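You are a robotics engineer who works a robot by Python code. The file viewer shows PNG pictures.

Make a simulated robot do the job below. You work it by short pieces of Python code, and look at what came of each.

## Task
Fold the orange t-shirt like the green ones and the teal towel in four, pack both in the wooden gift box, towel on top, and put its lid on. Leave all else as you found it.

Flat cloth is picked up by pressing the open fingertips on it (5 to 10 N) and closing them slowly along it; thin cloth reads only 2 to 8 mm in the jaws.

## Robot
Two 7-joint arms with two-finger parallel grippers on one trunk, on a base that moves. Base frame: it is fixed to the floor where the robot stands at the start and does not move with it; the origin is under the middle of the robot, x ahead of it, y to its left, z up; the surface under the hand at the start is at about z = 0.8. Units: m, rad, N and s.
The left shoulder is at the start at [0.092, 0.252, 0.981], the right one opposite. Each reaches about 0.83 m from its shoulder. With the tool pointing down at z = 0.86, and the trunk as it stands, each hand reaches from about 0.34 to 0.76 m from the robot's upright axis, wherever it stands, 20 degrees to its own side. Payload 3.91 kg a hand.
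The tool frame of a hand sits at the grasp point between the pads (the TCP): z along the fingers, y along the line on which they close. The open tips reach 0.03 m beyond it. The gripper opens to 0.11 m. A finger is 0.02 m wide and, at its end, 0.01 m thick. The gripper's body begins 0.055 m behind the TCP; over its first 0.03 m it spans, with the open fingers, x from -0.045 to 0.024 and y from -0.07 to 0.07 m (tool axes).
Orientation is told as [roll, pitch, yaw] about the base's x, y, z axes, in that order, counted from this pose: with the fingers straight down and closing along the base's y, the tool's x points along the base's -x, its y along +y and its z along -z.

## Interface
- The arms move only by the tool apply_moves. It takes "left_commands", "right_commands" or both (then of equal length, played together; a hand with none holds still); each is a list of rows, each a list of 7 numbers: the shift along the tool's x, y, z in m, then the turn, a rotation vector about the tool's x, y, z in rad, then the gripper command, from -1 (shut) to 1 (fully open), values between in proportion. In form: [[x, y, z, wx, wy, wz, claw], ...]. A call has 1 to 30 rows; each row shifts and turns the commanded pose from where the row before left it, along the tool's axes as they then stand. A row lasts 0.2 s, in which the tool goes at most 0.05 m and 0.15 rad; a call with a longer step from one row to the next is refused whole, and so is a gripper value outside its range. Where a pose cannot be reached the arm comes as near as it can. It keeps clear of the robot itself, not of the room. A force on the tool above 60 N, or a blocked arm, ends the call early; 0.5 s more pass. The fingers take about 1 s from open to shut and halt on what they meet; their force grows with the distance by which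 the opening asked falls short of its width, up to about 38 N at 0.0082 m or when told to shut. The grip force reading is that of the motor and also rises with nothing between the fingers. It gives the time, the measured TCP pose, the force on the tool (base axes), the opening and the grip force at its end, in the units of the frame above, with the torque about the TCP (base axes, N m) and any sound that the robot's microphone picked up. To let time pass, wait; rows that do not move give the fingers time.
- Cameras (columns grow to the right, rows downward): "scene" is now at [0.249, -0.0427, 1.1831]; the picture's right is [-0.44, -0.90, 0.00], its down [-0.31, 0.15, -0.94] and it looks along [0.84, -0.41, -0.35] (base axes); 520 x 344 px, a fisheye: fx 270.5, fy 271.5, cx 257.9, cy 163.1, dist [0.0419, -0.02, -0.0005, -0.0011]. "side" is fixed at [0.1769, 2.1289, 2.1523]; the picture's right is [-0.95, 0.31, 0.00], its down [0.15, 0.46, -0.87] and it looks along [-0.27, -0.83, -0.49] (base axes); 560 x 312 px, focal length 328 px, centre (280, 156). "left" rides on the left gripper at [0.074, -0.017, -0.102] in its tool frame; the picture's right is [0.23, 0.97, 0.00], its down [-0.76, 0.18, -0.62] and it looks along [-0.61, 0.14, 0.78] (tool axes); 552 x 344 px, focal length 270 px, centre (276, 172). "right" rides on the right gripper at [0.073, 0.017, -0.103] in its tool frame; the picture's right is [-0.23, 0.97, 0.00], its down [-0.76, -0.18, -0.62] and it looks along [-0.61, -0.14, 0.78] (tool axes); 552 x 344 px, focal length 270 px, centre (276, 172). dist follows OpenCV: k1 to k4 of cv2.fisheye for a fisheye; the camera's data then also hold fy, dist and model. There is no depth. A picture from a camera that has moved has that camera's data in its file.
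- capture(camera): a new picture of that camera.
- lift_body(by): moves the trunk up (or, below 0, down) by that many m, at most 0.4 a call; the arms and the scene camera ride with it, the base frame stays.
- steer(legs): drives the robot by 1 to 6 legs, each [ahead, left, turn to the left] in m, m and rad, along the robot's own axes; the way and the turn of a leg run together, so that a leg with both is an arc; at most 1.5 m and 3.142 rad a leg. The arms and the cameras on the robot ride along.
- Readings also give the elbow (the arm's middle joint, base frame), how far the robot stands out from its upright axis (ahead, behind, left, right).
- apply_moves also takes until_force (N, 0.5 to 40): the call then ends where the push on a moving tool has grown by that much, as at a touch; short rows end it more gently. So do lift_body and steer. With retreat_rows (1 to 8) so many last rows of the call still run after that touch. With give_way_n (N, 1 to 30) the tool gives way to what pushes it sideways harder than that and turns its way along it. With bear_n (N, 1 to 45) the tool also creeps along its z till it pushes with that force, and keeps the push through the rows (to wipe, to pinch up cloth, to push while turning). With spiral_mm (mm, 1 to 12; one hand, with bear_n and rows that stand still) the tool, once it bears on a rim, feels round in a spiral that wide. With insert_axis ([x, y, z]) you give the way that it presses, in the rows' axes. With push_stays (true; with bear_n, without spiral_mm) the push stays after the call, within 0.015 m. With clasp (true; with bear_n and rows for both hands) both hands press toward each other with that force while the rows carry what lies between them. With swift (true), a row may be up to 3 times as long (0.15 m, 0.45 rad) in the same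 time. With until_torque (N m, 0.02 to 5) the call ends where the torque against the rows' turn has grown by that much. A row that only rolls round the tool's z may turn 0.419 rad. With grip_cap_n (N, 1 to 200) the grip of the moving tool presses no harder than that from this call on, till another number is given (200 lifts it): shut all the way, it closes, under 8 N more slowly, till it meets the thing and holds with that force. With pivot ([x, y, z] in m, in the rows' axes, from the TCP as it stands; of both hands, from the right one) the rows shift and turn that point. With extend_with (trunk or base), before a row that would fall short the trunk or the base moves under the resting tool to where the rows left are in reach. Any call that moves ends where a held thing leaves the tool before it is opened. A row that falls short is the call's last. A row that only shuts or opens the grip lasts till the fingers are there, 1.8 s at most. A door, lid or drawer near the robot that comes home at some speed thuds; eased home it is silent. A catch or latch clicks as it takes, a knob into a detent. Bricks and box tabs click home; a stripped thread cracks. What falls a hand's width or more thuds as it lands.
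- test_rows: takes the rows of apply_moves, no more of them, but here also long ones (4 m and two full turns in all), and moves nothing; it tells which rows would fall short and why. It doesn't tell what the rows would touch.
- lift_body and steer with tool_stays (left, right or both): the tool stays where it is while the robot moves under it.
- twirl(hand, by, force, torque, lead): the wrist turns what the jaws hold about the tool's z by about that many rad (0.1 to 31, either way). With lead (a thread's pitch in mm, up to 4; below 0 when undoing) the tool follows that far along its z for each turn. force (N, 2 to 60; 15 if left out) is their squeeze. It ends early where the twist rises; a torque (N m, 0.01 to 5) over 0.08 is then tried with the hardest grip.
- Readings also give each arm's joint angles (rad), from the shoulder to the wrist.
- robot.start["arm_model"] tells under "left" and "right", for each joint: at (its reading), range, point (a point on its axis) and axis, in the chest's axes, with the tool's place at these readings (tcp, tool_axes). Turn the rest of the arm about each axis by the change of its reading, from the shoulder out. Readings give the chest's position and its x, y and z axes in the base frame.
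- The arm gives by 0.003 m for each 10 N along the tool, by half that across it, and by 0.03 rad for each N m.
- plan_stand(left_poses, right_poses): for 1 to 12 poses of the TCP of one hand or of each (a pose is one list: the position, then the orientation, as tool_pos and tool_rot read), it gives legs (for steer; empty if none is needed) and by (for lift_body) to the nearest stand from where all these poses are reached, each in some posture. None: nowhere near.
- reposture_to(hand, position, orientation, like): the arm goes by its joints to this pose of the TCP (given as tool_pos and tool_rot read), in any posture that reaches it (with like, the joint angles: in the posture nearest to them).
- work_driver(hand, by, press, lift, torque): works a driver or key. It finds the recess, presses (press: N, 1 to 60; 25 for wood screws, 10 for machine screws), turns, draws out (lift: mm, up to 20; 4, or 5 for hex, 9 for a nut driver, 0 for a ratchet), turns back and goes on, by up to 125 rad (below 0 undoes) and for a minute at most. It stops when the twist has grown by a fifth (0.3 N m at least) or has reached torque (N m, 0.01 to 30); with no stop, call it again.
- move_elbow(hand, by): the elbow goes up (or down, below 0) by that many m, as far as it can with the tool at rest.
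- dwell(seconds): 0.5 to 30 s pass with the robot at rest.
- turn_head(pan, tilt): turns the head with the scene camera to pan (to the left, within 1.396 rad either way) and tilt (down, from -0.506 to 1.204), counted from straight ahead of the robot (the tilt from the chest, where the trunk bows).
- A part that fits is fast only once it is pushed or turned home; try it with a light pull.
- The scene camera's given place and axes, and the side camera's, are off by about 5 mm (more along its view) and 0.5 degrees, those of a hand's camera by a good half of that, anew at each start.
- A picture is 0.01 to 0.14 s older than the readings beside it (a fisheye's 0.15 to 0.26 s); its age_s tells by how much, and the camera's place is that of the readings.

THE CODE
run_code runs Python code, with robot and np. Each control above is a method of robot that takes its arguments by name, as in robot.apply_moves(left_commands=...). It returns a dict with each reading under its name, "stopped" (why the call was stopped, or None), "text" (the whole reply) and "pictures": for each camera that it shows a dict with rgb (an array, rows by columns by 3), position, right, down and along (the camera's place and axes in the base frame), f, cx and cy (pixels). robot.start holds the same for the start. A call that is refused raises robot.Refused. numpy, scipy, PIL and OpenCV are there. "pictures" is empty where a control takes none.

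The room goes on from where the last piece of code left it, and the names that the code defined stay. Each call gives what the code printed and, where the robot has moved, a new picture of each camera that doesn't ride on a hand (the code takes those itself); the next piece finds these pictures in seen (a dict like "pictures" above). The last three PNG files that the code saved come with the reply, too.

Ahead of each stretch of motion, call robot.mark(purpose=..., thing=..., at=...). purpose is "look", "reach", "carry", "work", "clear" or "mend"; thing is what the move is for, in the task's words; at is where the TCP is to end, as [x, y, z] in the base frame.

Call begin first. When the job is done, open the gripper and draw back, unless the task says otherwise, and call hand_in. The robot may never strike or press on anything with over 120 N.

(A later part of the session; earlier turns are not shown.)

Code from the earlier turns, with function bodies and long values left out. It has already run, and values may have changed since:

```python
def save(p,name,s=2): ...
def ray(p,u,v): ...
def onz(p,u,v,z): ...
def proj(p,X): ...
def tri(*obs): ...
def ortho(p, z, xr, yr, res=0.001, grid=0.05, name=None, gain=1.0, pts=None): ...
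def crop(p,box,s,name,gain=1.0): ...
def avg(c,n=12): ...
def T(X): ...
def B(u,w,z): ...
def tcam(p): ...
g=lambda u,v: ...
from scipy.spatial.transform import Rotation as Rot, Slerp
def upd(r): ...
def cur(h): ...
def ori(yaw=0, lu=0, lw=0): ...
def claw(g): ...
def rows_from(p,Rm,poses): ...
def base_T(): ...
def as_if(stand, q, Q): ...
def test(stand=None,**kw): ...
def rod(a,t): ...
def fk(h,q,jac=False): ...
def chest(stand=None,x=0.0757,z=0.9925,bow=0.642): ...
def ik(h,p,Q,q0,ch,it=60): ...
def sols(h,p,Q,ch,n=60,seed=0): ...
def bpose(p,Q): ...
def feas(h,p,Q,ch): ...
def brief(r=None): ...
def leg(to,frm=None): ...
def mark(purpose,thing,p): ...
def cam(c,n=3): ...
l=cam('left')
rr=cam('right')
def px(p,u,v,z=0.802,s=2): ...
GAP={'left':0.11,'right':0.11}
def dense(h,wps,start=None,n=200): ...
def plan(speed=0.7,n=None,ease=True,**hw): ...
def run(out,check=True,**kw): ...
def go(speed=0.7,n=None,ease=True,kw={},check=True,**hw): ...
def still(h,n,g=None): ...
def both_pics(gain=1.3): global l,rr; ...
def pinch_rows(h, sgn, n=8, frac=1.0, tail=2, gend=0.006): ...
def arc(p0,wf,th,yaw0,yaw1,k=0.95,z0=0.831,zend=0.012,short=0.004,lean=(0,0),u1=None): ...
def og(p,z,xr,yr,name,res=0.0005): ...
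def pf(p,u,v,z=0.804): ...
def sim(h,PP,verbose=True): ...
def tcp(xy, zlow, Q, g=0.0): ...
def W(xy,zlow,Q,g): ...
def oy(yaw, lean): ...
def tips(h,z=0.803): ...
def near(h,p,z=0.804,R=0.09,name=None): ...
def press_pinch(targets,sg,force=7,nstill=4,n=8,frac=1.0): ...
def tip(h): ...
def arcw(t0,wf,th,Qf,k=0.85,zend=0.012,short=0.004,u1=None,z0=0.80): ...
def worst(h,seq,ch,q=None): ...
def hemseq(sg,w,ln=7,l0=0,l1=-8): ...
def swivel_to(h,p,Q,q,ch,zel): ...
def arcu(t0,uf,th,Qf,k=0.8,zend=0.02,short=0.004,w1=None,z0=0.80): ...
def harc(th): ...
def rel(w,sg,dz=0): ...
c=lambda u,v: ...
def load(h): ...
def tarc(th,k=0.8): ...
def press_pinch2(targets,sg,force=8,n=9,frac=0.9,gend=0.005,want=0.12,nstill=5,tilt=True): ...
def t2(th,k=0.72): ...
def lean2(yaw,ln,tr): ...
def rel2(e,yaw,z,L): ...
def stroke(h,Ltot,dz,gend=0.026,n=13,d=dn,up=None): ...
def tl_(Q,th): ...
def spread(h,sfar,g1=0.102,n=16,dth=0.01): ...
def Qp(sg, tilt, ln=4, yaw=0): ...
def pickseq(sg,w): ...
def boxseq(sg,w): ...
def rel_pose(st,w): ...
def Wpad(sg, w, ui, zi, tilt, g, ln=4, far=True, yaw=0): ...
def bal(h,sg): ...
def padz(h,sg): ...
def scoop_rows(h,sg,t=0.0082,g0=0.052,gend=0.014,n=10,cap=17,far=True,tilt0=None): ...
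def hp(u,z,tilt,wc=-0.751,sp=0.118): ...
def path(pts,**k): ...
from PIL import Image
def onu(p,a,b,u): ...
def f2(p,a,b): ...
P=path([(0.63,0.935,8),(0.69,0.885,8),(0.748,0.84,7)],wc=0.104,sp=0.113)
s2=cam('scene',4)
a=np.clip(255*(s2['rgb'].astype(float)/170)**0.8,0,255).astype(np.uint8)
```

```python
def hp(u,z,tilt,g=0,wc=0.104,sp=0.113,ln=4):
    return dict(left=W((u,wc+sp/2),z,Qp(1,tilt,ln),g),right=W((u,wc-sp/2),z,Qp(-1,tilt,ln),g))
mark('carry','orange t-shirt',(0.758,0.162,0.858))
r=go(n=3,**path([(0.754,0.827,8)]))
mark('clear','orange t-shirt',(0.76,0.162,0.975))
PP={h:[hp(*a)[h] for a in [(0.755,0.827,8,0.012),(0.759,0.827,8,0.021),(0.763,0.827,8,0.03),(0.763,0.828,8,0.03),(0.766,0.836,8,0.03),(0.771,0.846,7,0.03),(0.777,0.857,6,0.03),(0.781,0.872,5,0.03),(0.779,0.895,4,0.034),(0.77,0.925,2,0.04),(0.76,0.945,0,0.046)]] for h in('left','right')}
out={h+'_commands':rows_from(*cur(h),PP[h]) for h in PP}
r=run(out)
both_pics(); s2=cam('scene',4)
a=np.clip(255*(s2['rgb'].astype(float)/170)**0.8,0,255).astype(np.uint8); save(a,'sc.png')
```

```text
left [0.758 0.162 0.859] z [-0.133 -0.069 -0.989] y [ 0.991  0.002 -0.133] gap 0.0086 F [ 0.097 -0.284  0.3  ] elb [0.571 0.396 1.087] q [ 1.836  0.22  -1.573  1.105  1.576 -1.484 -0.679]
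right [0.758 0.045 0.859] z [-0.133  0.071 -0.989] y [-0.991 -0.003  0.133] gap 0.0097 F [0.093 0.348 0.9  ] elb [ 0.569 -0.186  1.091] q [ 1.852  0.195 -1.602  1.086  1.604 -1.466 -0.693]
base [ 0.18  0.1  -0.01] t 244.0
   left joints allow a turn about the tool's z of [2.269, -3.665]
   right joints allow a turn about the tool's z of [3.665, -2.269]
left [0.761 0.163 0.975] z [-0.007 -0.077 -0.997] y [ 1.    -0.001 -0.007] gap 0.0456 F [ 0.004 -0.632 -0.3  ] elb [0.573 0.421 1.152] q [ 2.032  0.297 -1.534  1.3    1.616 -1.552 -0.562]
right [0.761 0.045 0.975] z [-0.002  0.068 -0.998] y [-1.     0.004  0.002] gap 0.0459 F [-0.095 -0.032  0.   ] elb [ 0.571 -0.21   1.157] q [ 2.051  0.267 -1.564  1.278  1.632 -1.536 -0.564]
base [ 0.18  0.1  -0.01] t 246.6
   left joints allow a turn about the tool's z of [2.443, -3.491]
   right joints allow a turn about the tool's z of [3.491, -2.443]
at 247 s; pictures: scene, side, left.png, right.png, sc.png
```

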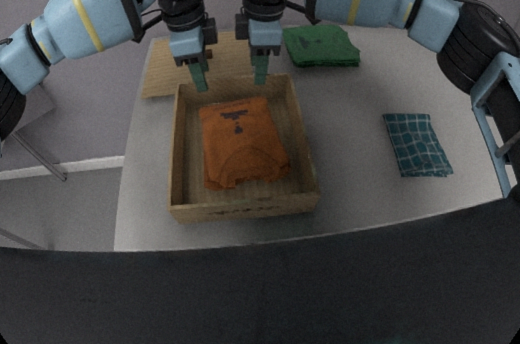

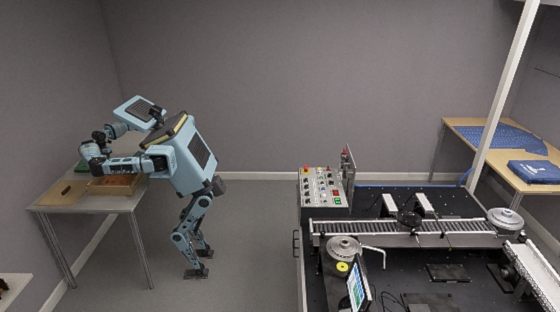

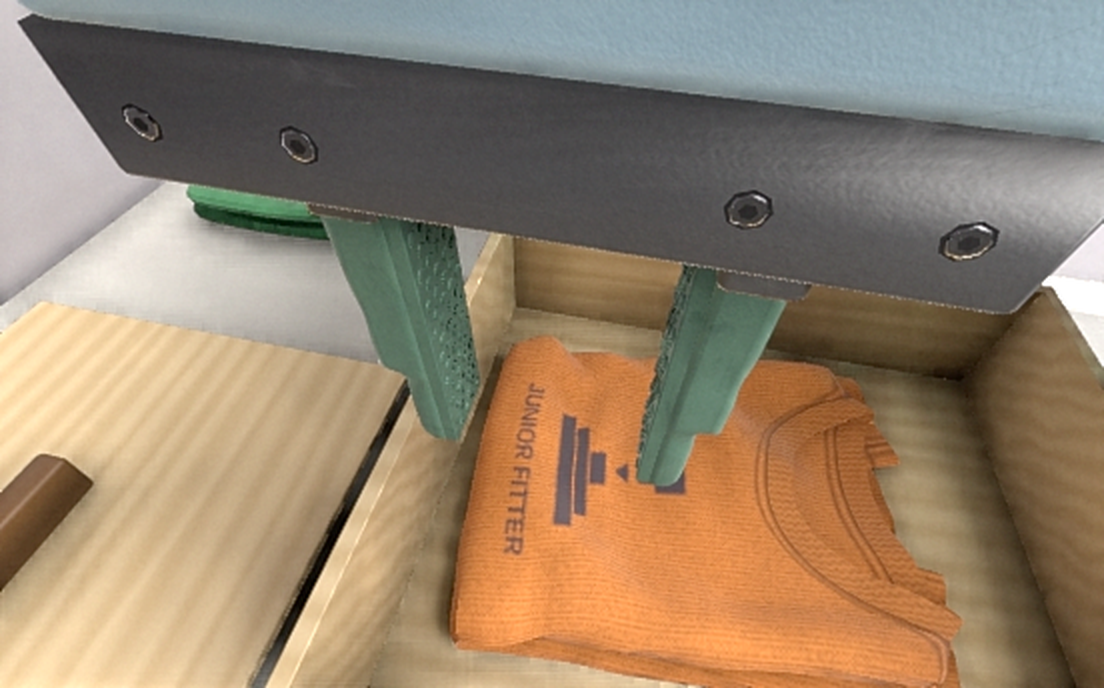

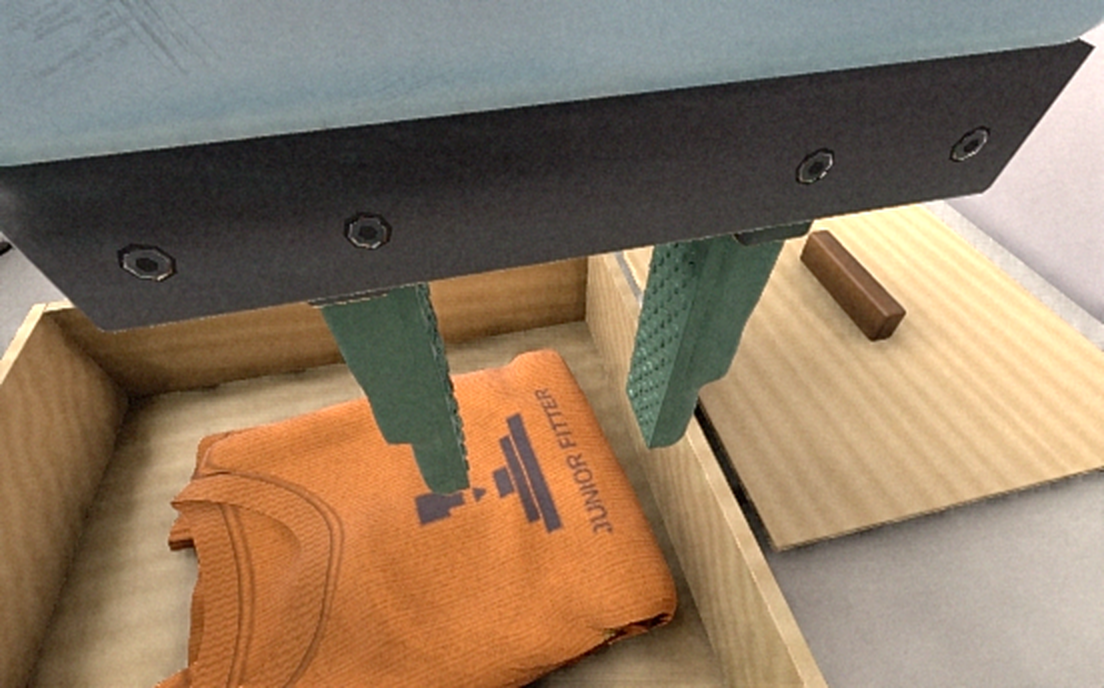

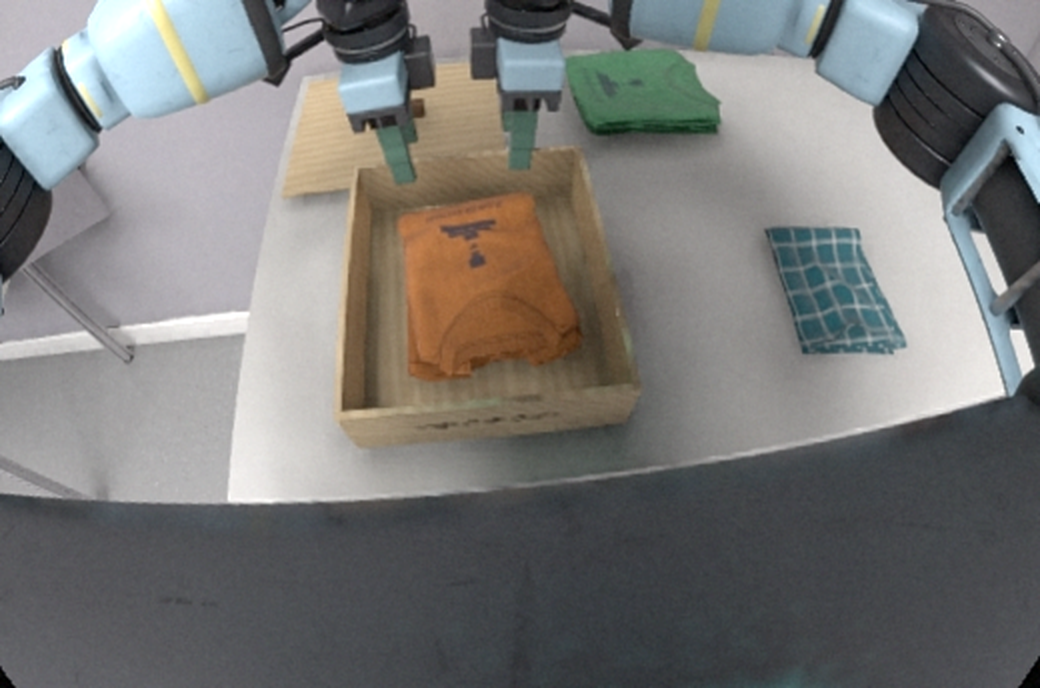

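```python
l2,r2,s3=l,rr,s2
print('logo bar L end',tri(f2(l,562,524),f2(rr,514,416)))
print('logo bar R end',tri(f2(l,571,417),f2(rr,555,530)))
print('triangle',tri(f2(l,623,471),f2(rr,479,492)))
print('R of FITTER',tri(f2(l,513,550),f2(rr,544,393)))
print('J',tri(f2(l,535,387),f2(rr,605,530)))
print('collar',tri(f2(l,757,480),f2(rr,341,520)))
print('lid near right corner',tri(f2(l,405,376),f2(rr,779,548)))
print('handle right top far',tri(f2(l,42,455),f2(rr,905,312)),'near',tri(f2(l,66,460),f2(rr,886,316)))
og(s2,0.825,(0.50,0.86),(-0.06,0.26),'c.png',0.0004)
og(s2,0.803,(0.50,0.86),(-0.50,-0.18),'d.png',0.0004)
```

```text
logo bar L end (array([0.758, 0.135, 0.827]), [0.0006, 0.0006])
logo bar R end (array([0.766, 0.07 , 0.821]), [0.0013, 0.0013])
triangle (array([0.733, 0.098, 0.823]), [0.0009, 0.0009])
R of FITTER (array([0.778, 0.151, 0.822]), [0.0004, 0.0004])
J (array([0.788, 0.061, 0.83 ]), [0.0022, 0.0022])
collar (array([0.669, 0.093, 0.834]), [0.0003, 0.0003])
lid near right corner (array([0.88 , 0.046, 0.793]), [0.003, 0.003])
handle right top far (array([1.026, 0.16 , 0.82 ]), [0.0031, 0.0031]) near (array([1.011, 0.16 , 0.82 ]), [0.0032, 0.0032])
at 247 s; pictures: c.png, d.png
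```

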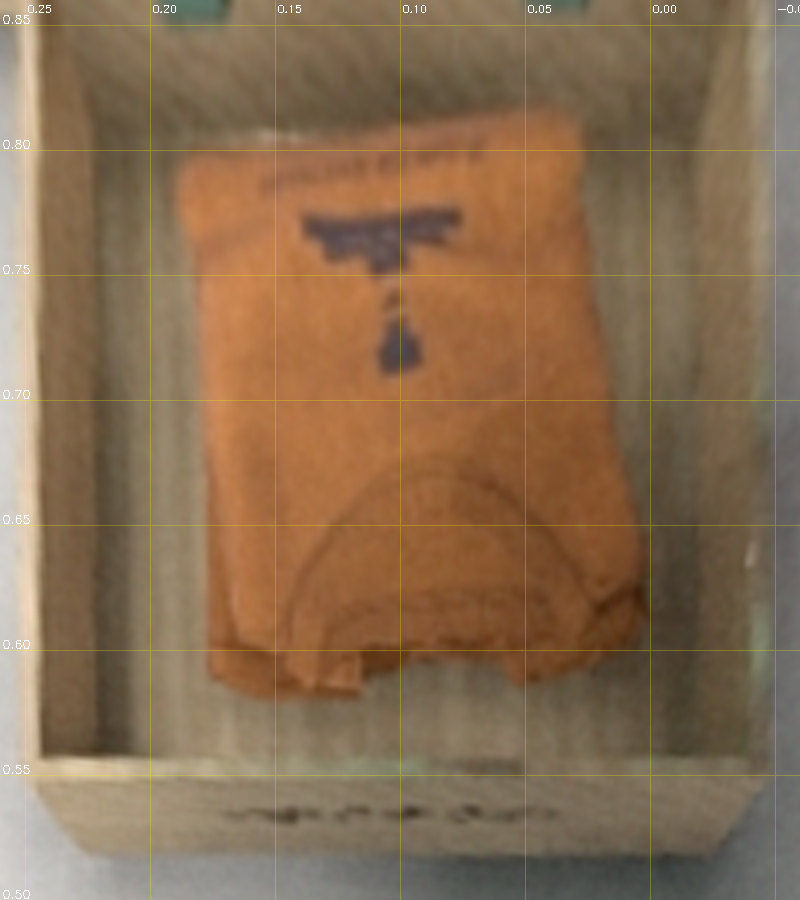

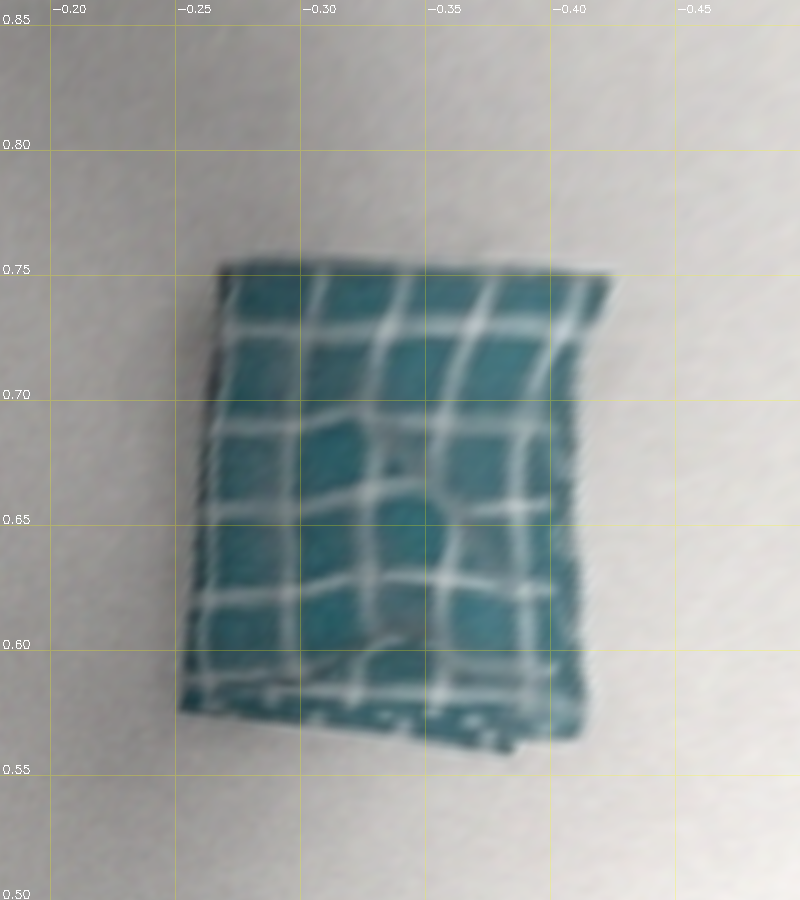

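```python
st=(0.175,-0.338,0.0)
mark('reach','teal towel',(0.755,-0.28,0.975))
r=upd(robot.steer(legs=[leg(st)])); brief(r)
both_pics(); s2=cam('scene',4)
og(l,0.803,(0.53,0.83),(-0.48,-0.20),'a.png',0.00035)
og(rr,0.803,(0.53,0.83),(-0.48,-0.20),'b.png',0.00035)
```

```text
left [ 0.758 -0.276  0.975] z [-0.008 -0.075 -0.997] y [ 1.     0.008 -0.009] gap 0.0456 F [ 0.066 -0.506 -0.2  ] elb [ 0.568 -0.019  1.152] q [ 2.032  0.295 -1.532  1.297  1.618 -1.553 -0.564]
right [ 0.759 -0.394  0.975] z [-0.004  0.07  -0.998] y [-1.    -0.007  0.003] gap 0.0459 F [ 0.062  0.127 -0.3  ] elb [ 0.571 -0.651  1.157] q [ 2.049  0.267 -1.564  1.274  1.634 -1.538 -0.565]
base [ 0.183 -0.341  0.003] t 250.8
at 251 s; pictures: scene, side, right.png, a.png, b.png
```

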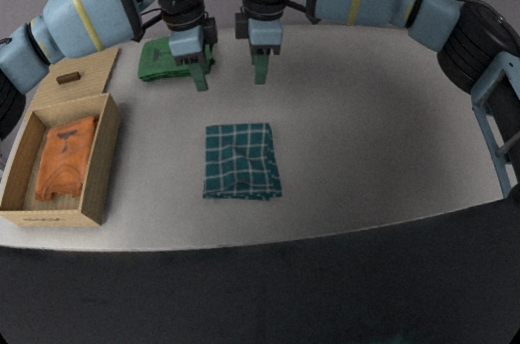

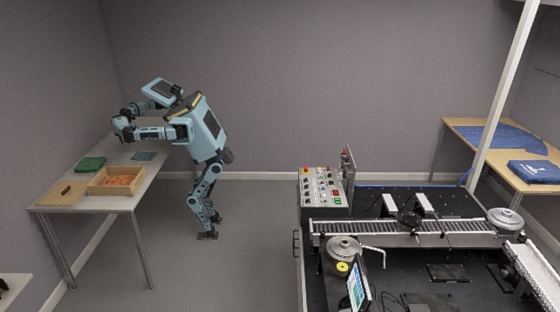

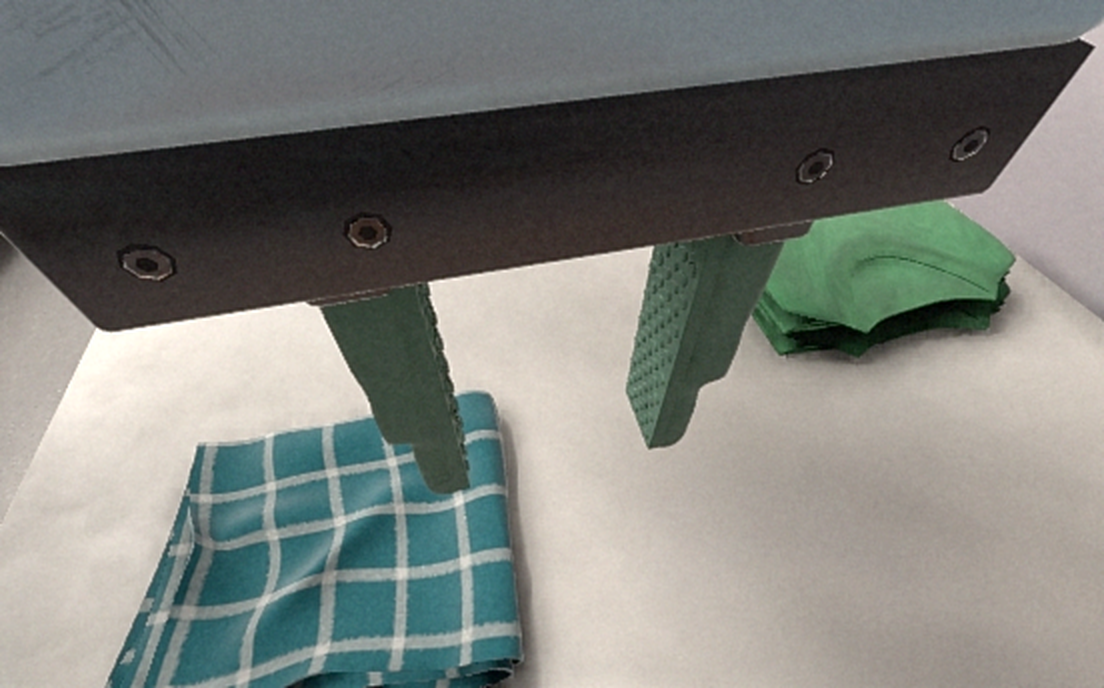

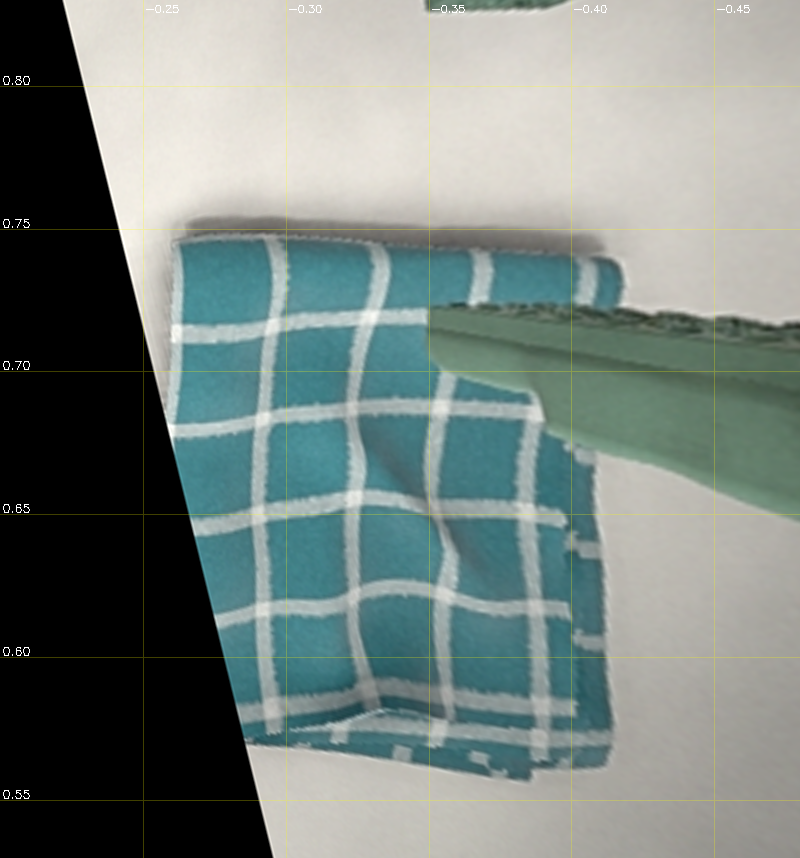

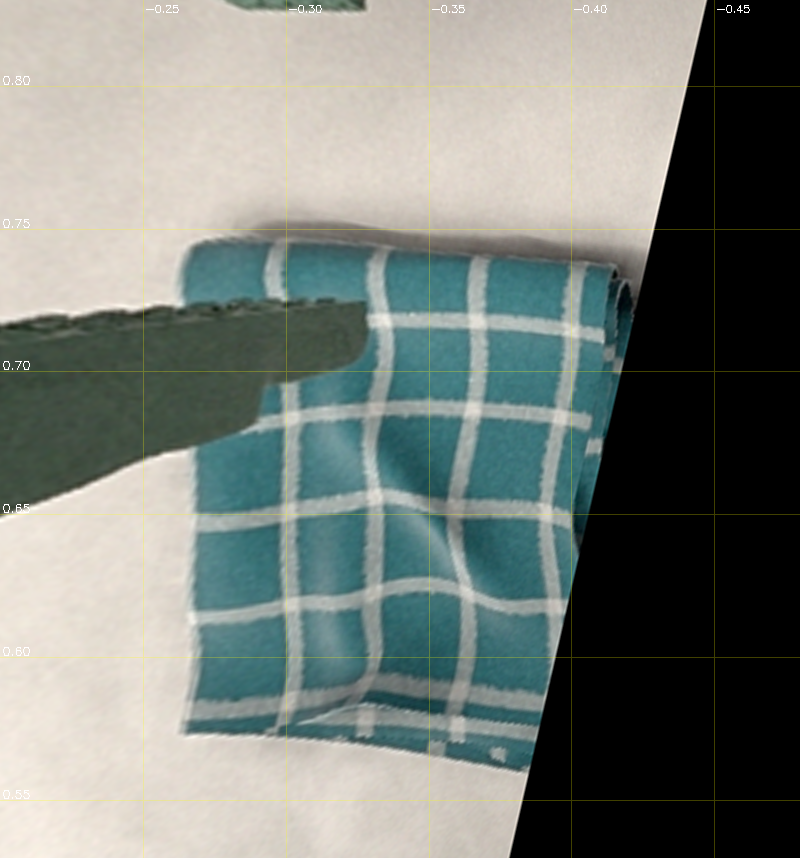

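```python
SG={'left':1,'right':-1}
TW={'left':(-0.286,0.712),'right':(-0.392,0.705)}
def tp(h,z,g=0.046,tilt=4.4): return Wpad(SG[h],TW[h][0],TW[h][1],z,tilt,g,4,False,-3.4)
mark('reach','teal towel',tp('left',0.803)[0])
r=go(speed=0.6,left=[tp('left',0.86),tp('left',0.817)],right=[tp('right',0.86),tp('right',0.817)])
both_pics()
near('left',l,0.806,0.07,'a.png'); near('right',rr,0.806,0.07,'b.png')
```

```text
left [ 0.737 -0.284  0.845] z [-0.082 -0.063 -0.995] y [ 0.995 -0.059 -0.079] gap 0.0456 F [ 0.064 -0.189  0.   ] elb [ 0.565 -0.033  1.084] q [ 1.836  0.255 -1.621  1.244  1.534 -1.412 -0.642]
right [ 0.73  -0.395  0.845] z [-0.07   0.071 -0.995] y [-0.995  0.062  0.075] gap 0.0459 F [-0.002  0.316 -0.1  ] elb [ 0.565 -0.655  1.087] q [ 1.847  0.281 -1.644  1.304  1.536 -1.386 -0.48 ]
base [ 0.183 -0.341  0.003] t 252.6
   left joints allow a turn about the tool's z of [2.269, -3.665]
   right joints allow a turn about the tool's z of [2.618, -2.443]
at 253 s; pictures: scene, side, right.png, a.png, b.png
```

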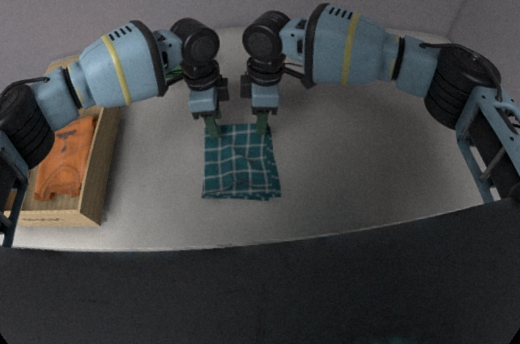

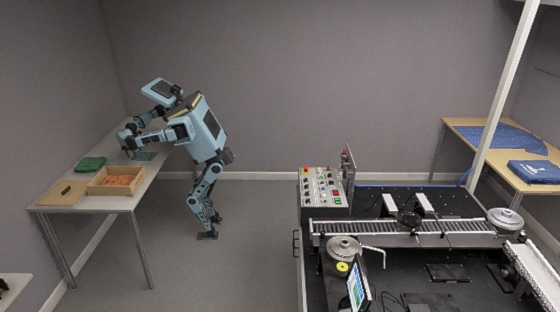

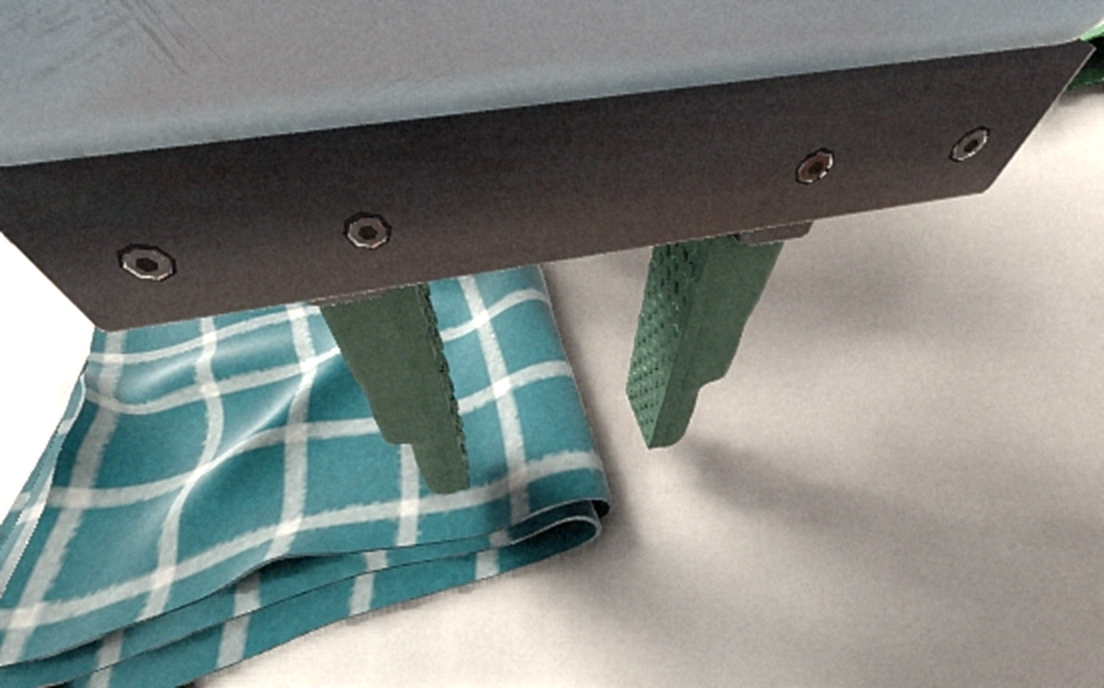

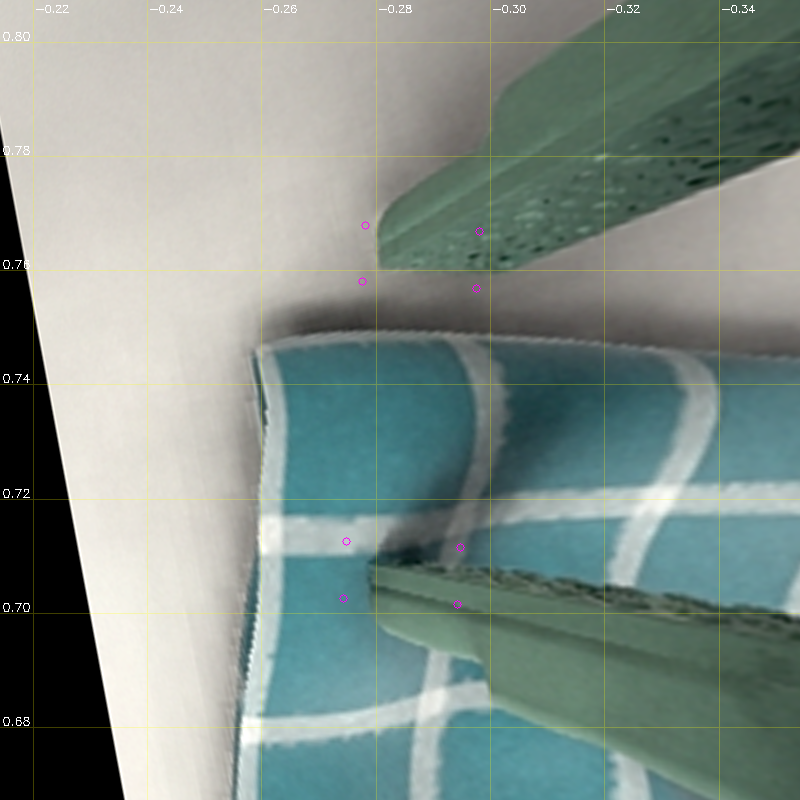

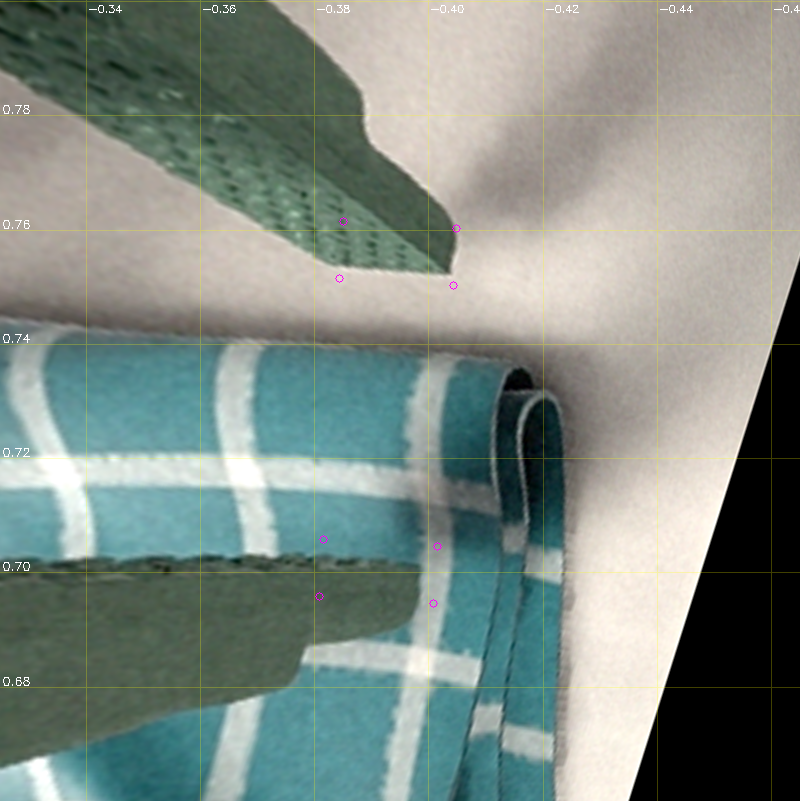

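```python
Z={h:load(h) for h in SG}
TW={'left':(-0.285,0.712),'right':(-0.390,0.704)}
cmds={h+'_commands':rows_from(*cur(h),[tp(h,0.809),tp(h,0.8035)])+still(h,6) for h in SG}
r=upd(robot.apply_moves(**cmds,bear_n=8)); brief(r)
for h in SG: print(h,bal(h,SG[h]),tip(h))
both_pics()
```

```text
left [ 0.737 -0.285  0.831] z [-0.074 -0.068 -0.995] y [ 0.996 -0.056 -0.07 ] gap 0.0456 F [-0.477  0.471  6.   ] elb [ 0.563 -0.035  1.075] q [ 1.808  0.248 -1.623  1.229  1.51  -1.389 -0.646]
right [ 0.729 -0.393  0.828] z [-0.076  0.075 -0.994] y [-0.995  0.061  0.081] gap 0.0459 F [-0.431 -1.837  8.2  ] elb [ 0.564 -0.651  1.076] q [ 1.813  0.267 -1.646  1.276  1.518 -1.365 -0.494]
base [ 0.183 -0.341  0.003] t 254.5
   left_mean force [-0.54, 1.4, 9.85]
   right_mean force [-0.35, -1.95, 8.87]
   left joints allow a turn about the tool's z of [2.269, -3.665]
   right joints allow a turn about the tool's z of [3.491, -2.443]
left (np.float64(-6.0), np.float64(0.49)) [ 0.735 -0.287  0.801]
right (np.float64(-8.4), np.float64(-0.0)) [ 0.727 -0.39   0.798]
at 255 s; pictures: scene, side, left.png, right.png
```

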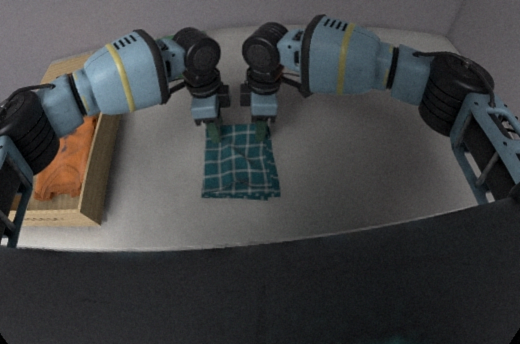

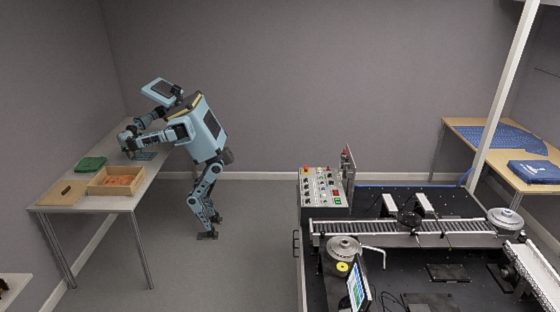

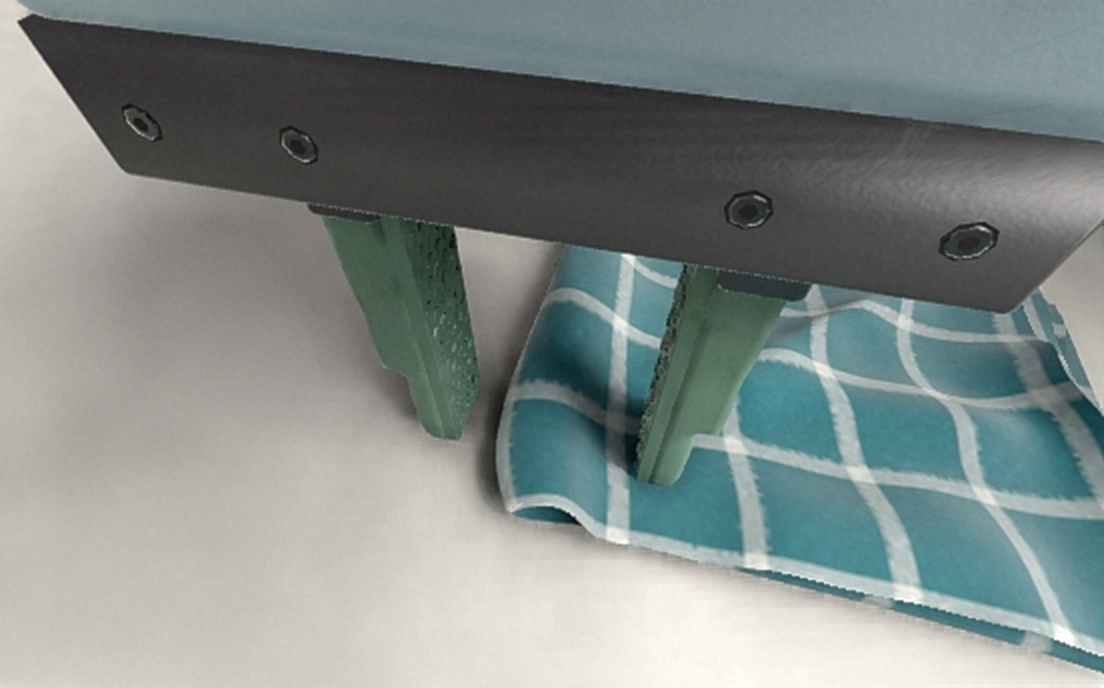

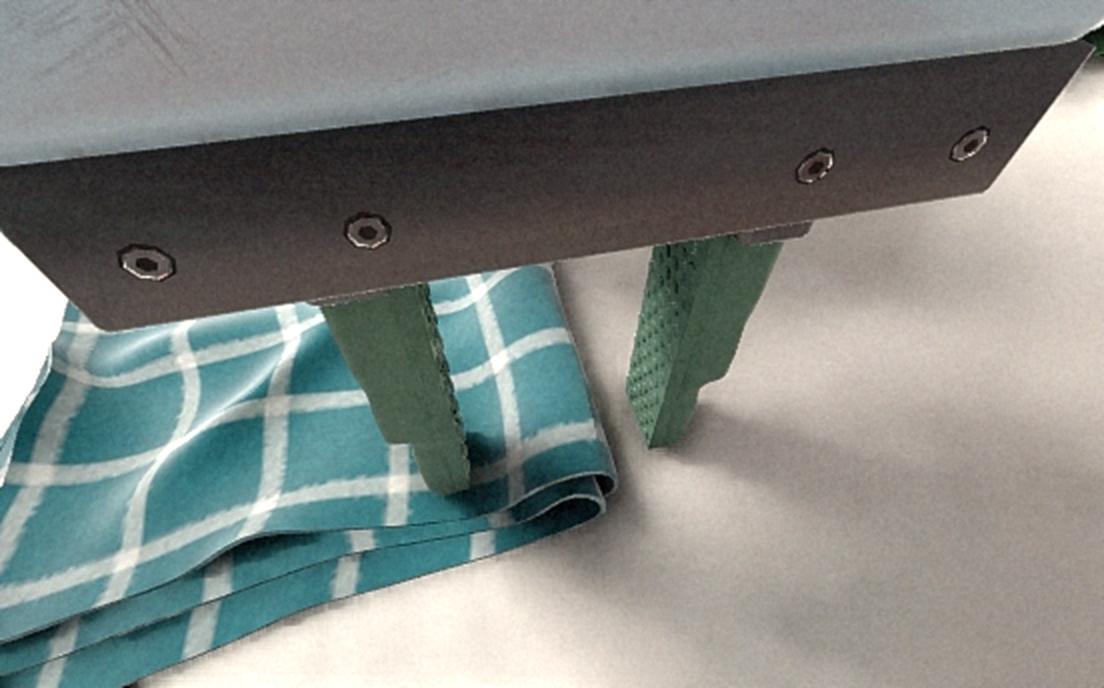

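```python
mark('reach','teal towel',(0.722,-0.285,0.832))
cmds={h+'_commands':scoop_rows(h,SG[h],t=0.0038,g0=0.046,gend=0.009,n=10,cap=12,far=False)[0] for h in SG}
r=upd(robot.apply_moves(**cmds,bear_n=8))
for h in SG: GAP[h]=0
brief(r); both_pics()
```

```text
left [ 0.723 -0.286  0.831] z [-0.21  -0.065 -0.976] y [ 0.977 -0.062 -0.206] gap 0.0078 F [ 0.968 -3.156  9.4  ] elb [ 0.563 -0.045  1.07 ] q [ 1.791  0.218 -1.595  1.152  1.604 -1.485 -0.705]
right [ 0.714 -0.39   0.828] z [-0.205  0.091 -0.975] y [-0.976  0.056  0.211] gap 0.0108 F [1.853 2.004 6.3  ] elb [ 0.563 -0.644  1.069] q [ 1.789  0.246 -1.611  1.213  1.616 -1.445 -0.55 ]
base [ 0.183 -0.341  0.003] t 257.5
   left_mean force [-0.03, -3.08, 7.18]
   right_mean force [2.7, 0.85, 6.86]
   left joints allow a turn about the tool's z of [2.269, -3.665]
   right joints allow a turn about the tool's z of [2.618, -2.443]
at 258 s; pictures: scene, side, left.png, right.png
```

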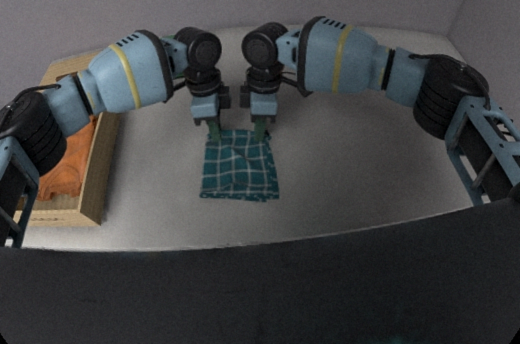

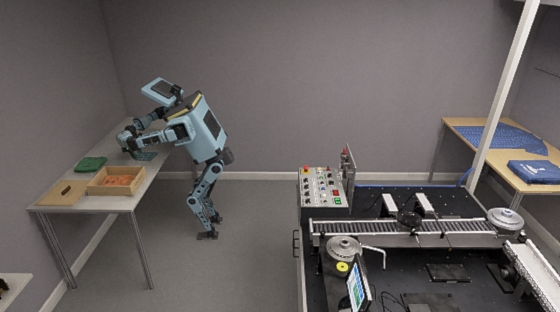

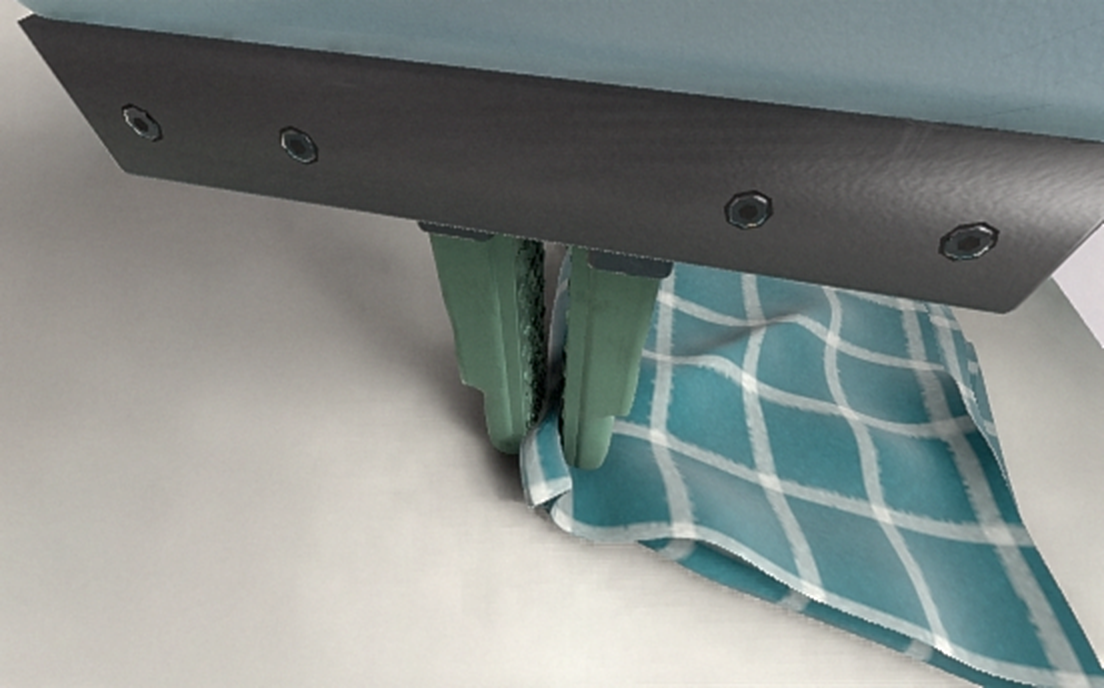

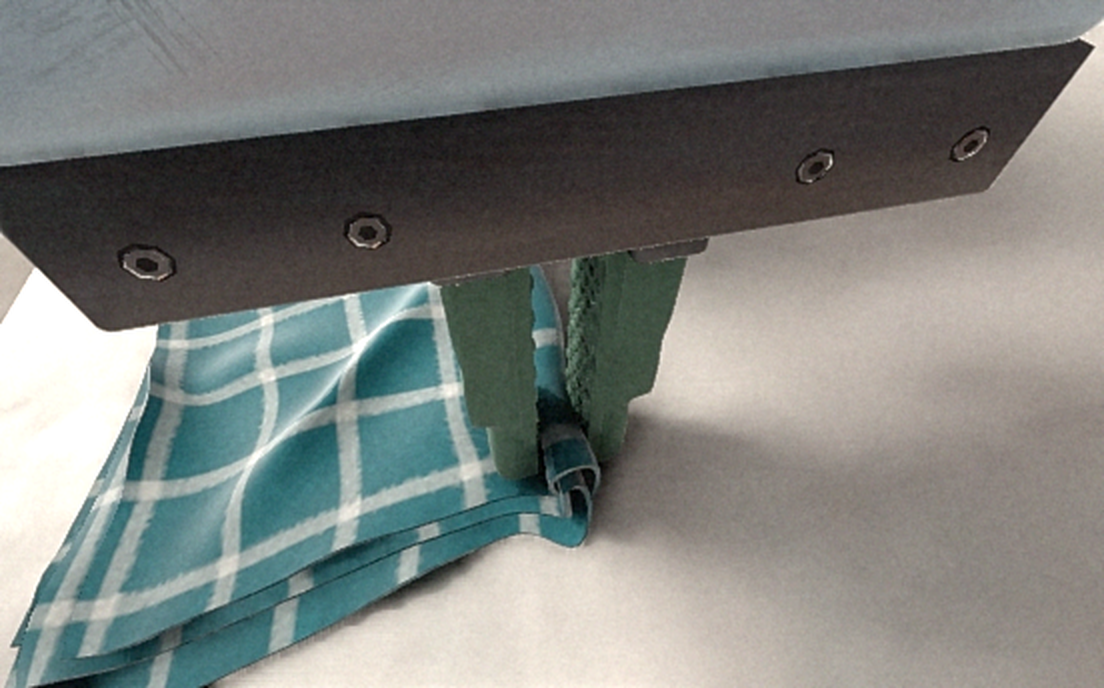

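```python
l=cam('left',6); rr=cam('right',6); s2=cam('scene',6)
def zoom(p,box,name,s=8):
    a=p['rgb'][::-1,::-1].astype(float); m=np.percentile(a,90); a=np.clip(255*(a*(220/m)/255)**0.7,0,255).astype(np.uint8)
    im=Image.fromarray(a).crop([b//2 for b in box]); im.resize((im.width*s,im.height*s),Image.BICUBIC).save(name)
zoom(l,(450,380,740,600),'a.png',7); zoom(rr,(400,380,690,600),'b.png',7)
og(s2,0.803,(0.50,0.80),(-0.48,-0.20),'d.png',0.0004)
```

```text
at 258 s; pictures: a.png, b.png, d.png
```

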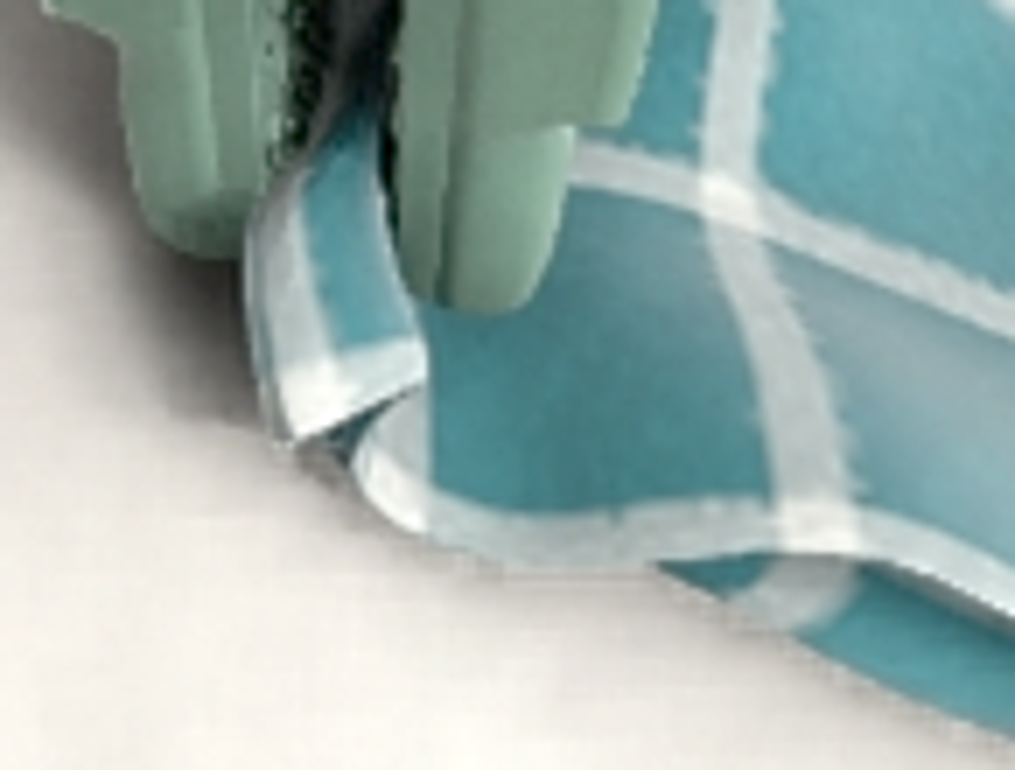

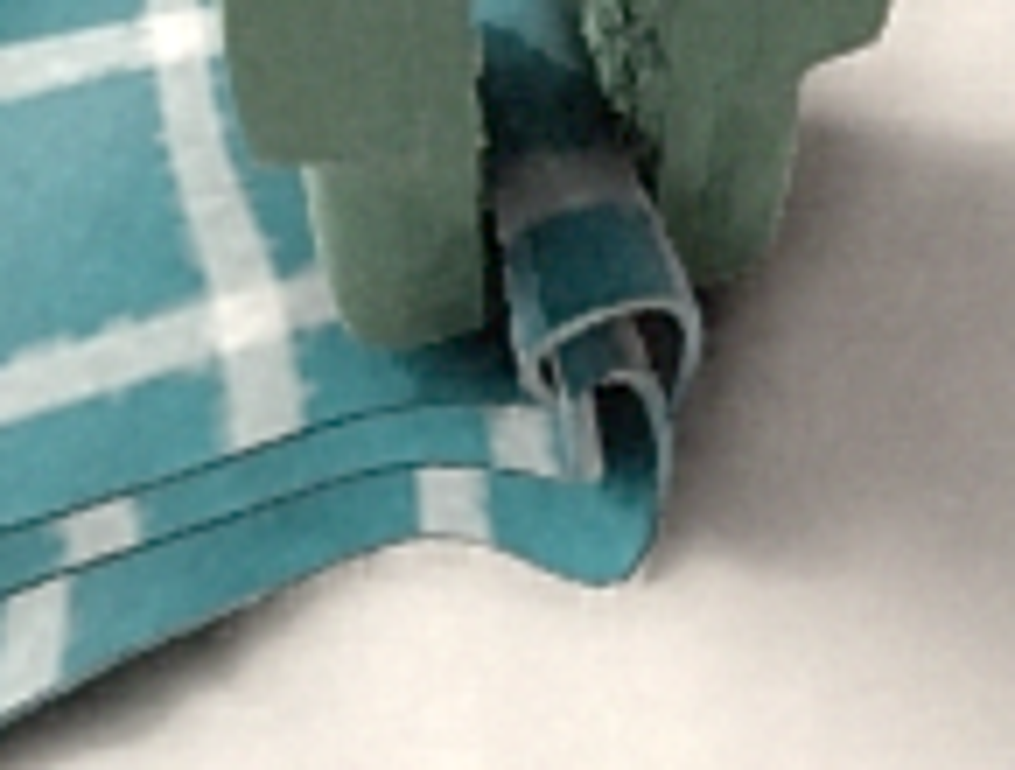

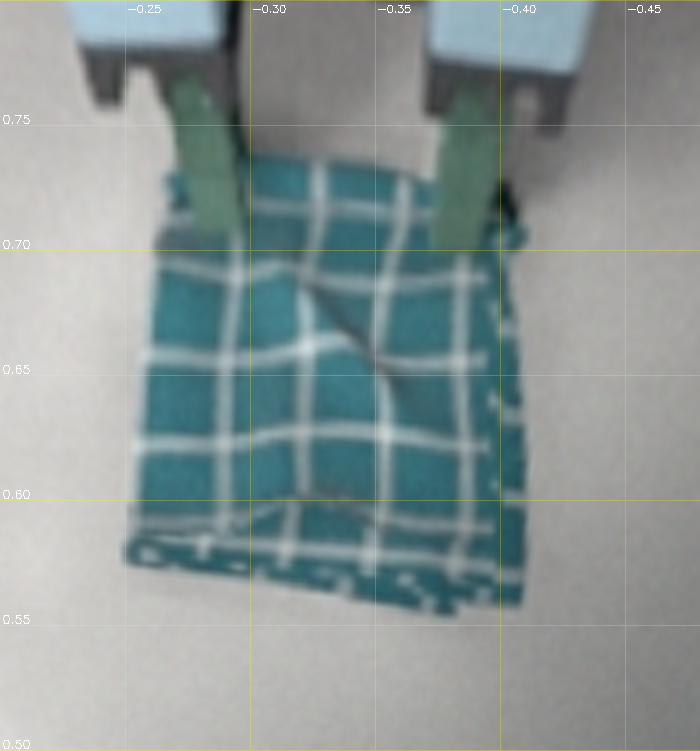

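```python
print(tip('left'),tip('right'))
def hq(u,z,tilt,yaw,wc,g=0,sp=0.102):
    d=Rot.from_euler('z',np.radians(yaw)).as_matrix()[:2,1]*sp/2
    return dict(left=W((u+d[0],wc+d[1]),z,Qp(1,tilt,4,yaw),g),right=W((u-d[0],wc-d[1]),z,Qp(-1,tilt,4,yaw),g))
def pq(pts,**k):
    H=[hq(*p,**k) for p in pts]; return dict(left=[h['left'] for h in H],right=[h['right'] for h in H])
P=pq([(0.703,0.835,12,-4,-0.3375),(0.66,0.92,10,-3,-0.338),(0.59,1.01,8,-1,-0.34),(0.495,1.062,8,0,-0.341)])
mark('carry','teal towel',P['left'][-1][0])
r=go(speed=0.55,**P)
upd(robot.dwell(seconds=0.5))
both_pics(); s2=cam('scene',4)
a=np.clip(255*(s2['rgb'].astype(float)/170)**0.8,0,255).astype(np.uint8); save(a,'sc.png')
```

```text
[ 0.717 -0.288  0.802] [ 0.708 -0.388  0.798]
left [ 0.499 -0.29   1.089] z [-0.137 -0.069 -0.988] y [ 0.991  0.002 -0.137] gap 0.0038 F [ 0.333 -7.809 -0.6  ] elb [0.549 0.023 1.21 ] q [ 2.196  0.426 -1.314  2.124  2.009 -1.667  0.201]
right [ 0.499 -0.393  1.09 ] z [-0.141  0.069 -0.988] y [-0.99  -0.001  0.141] gap 0.01 F [ 0.013  8.032 -0.6  ] elb [ 0.549 -0.707  1.214] q [ 2.21   0.44  -1.325  2.129  2.019 -1.656  0.194]
base [ 0.183 -0.341  0.003] t 261.4
   left joints allow a turn about the tool's z of [3.316, -3.316]
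   right joints allow a turn about the tool's z of [3.142, -3.142]
at 264 s; pictures: scene, side, left.png, right.png, sc.png
```

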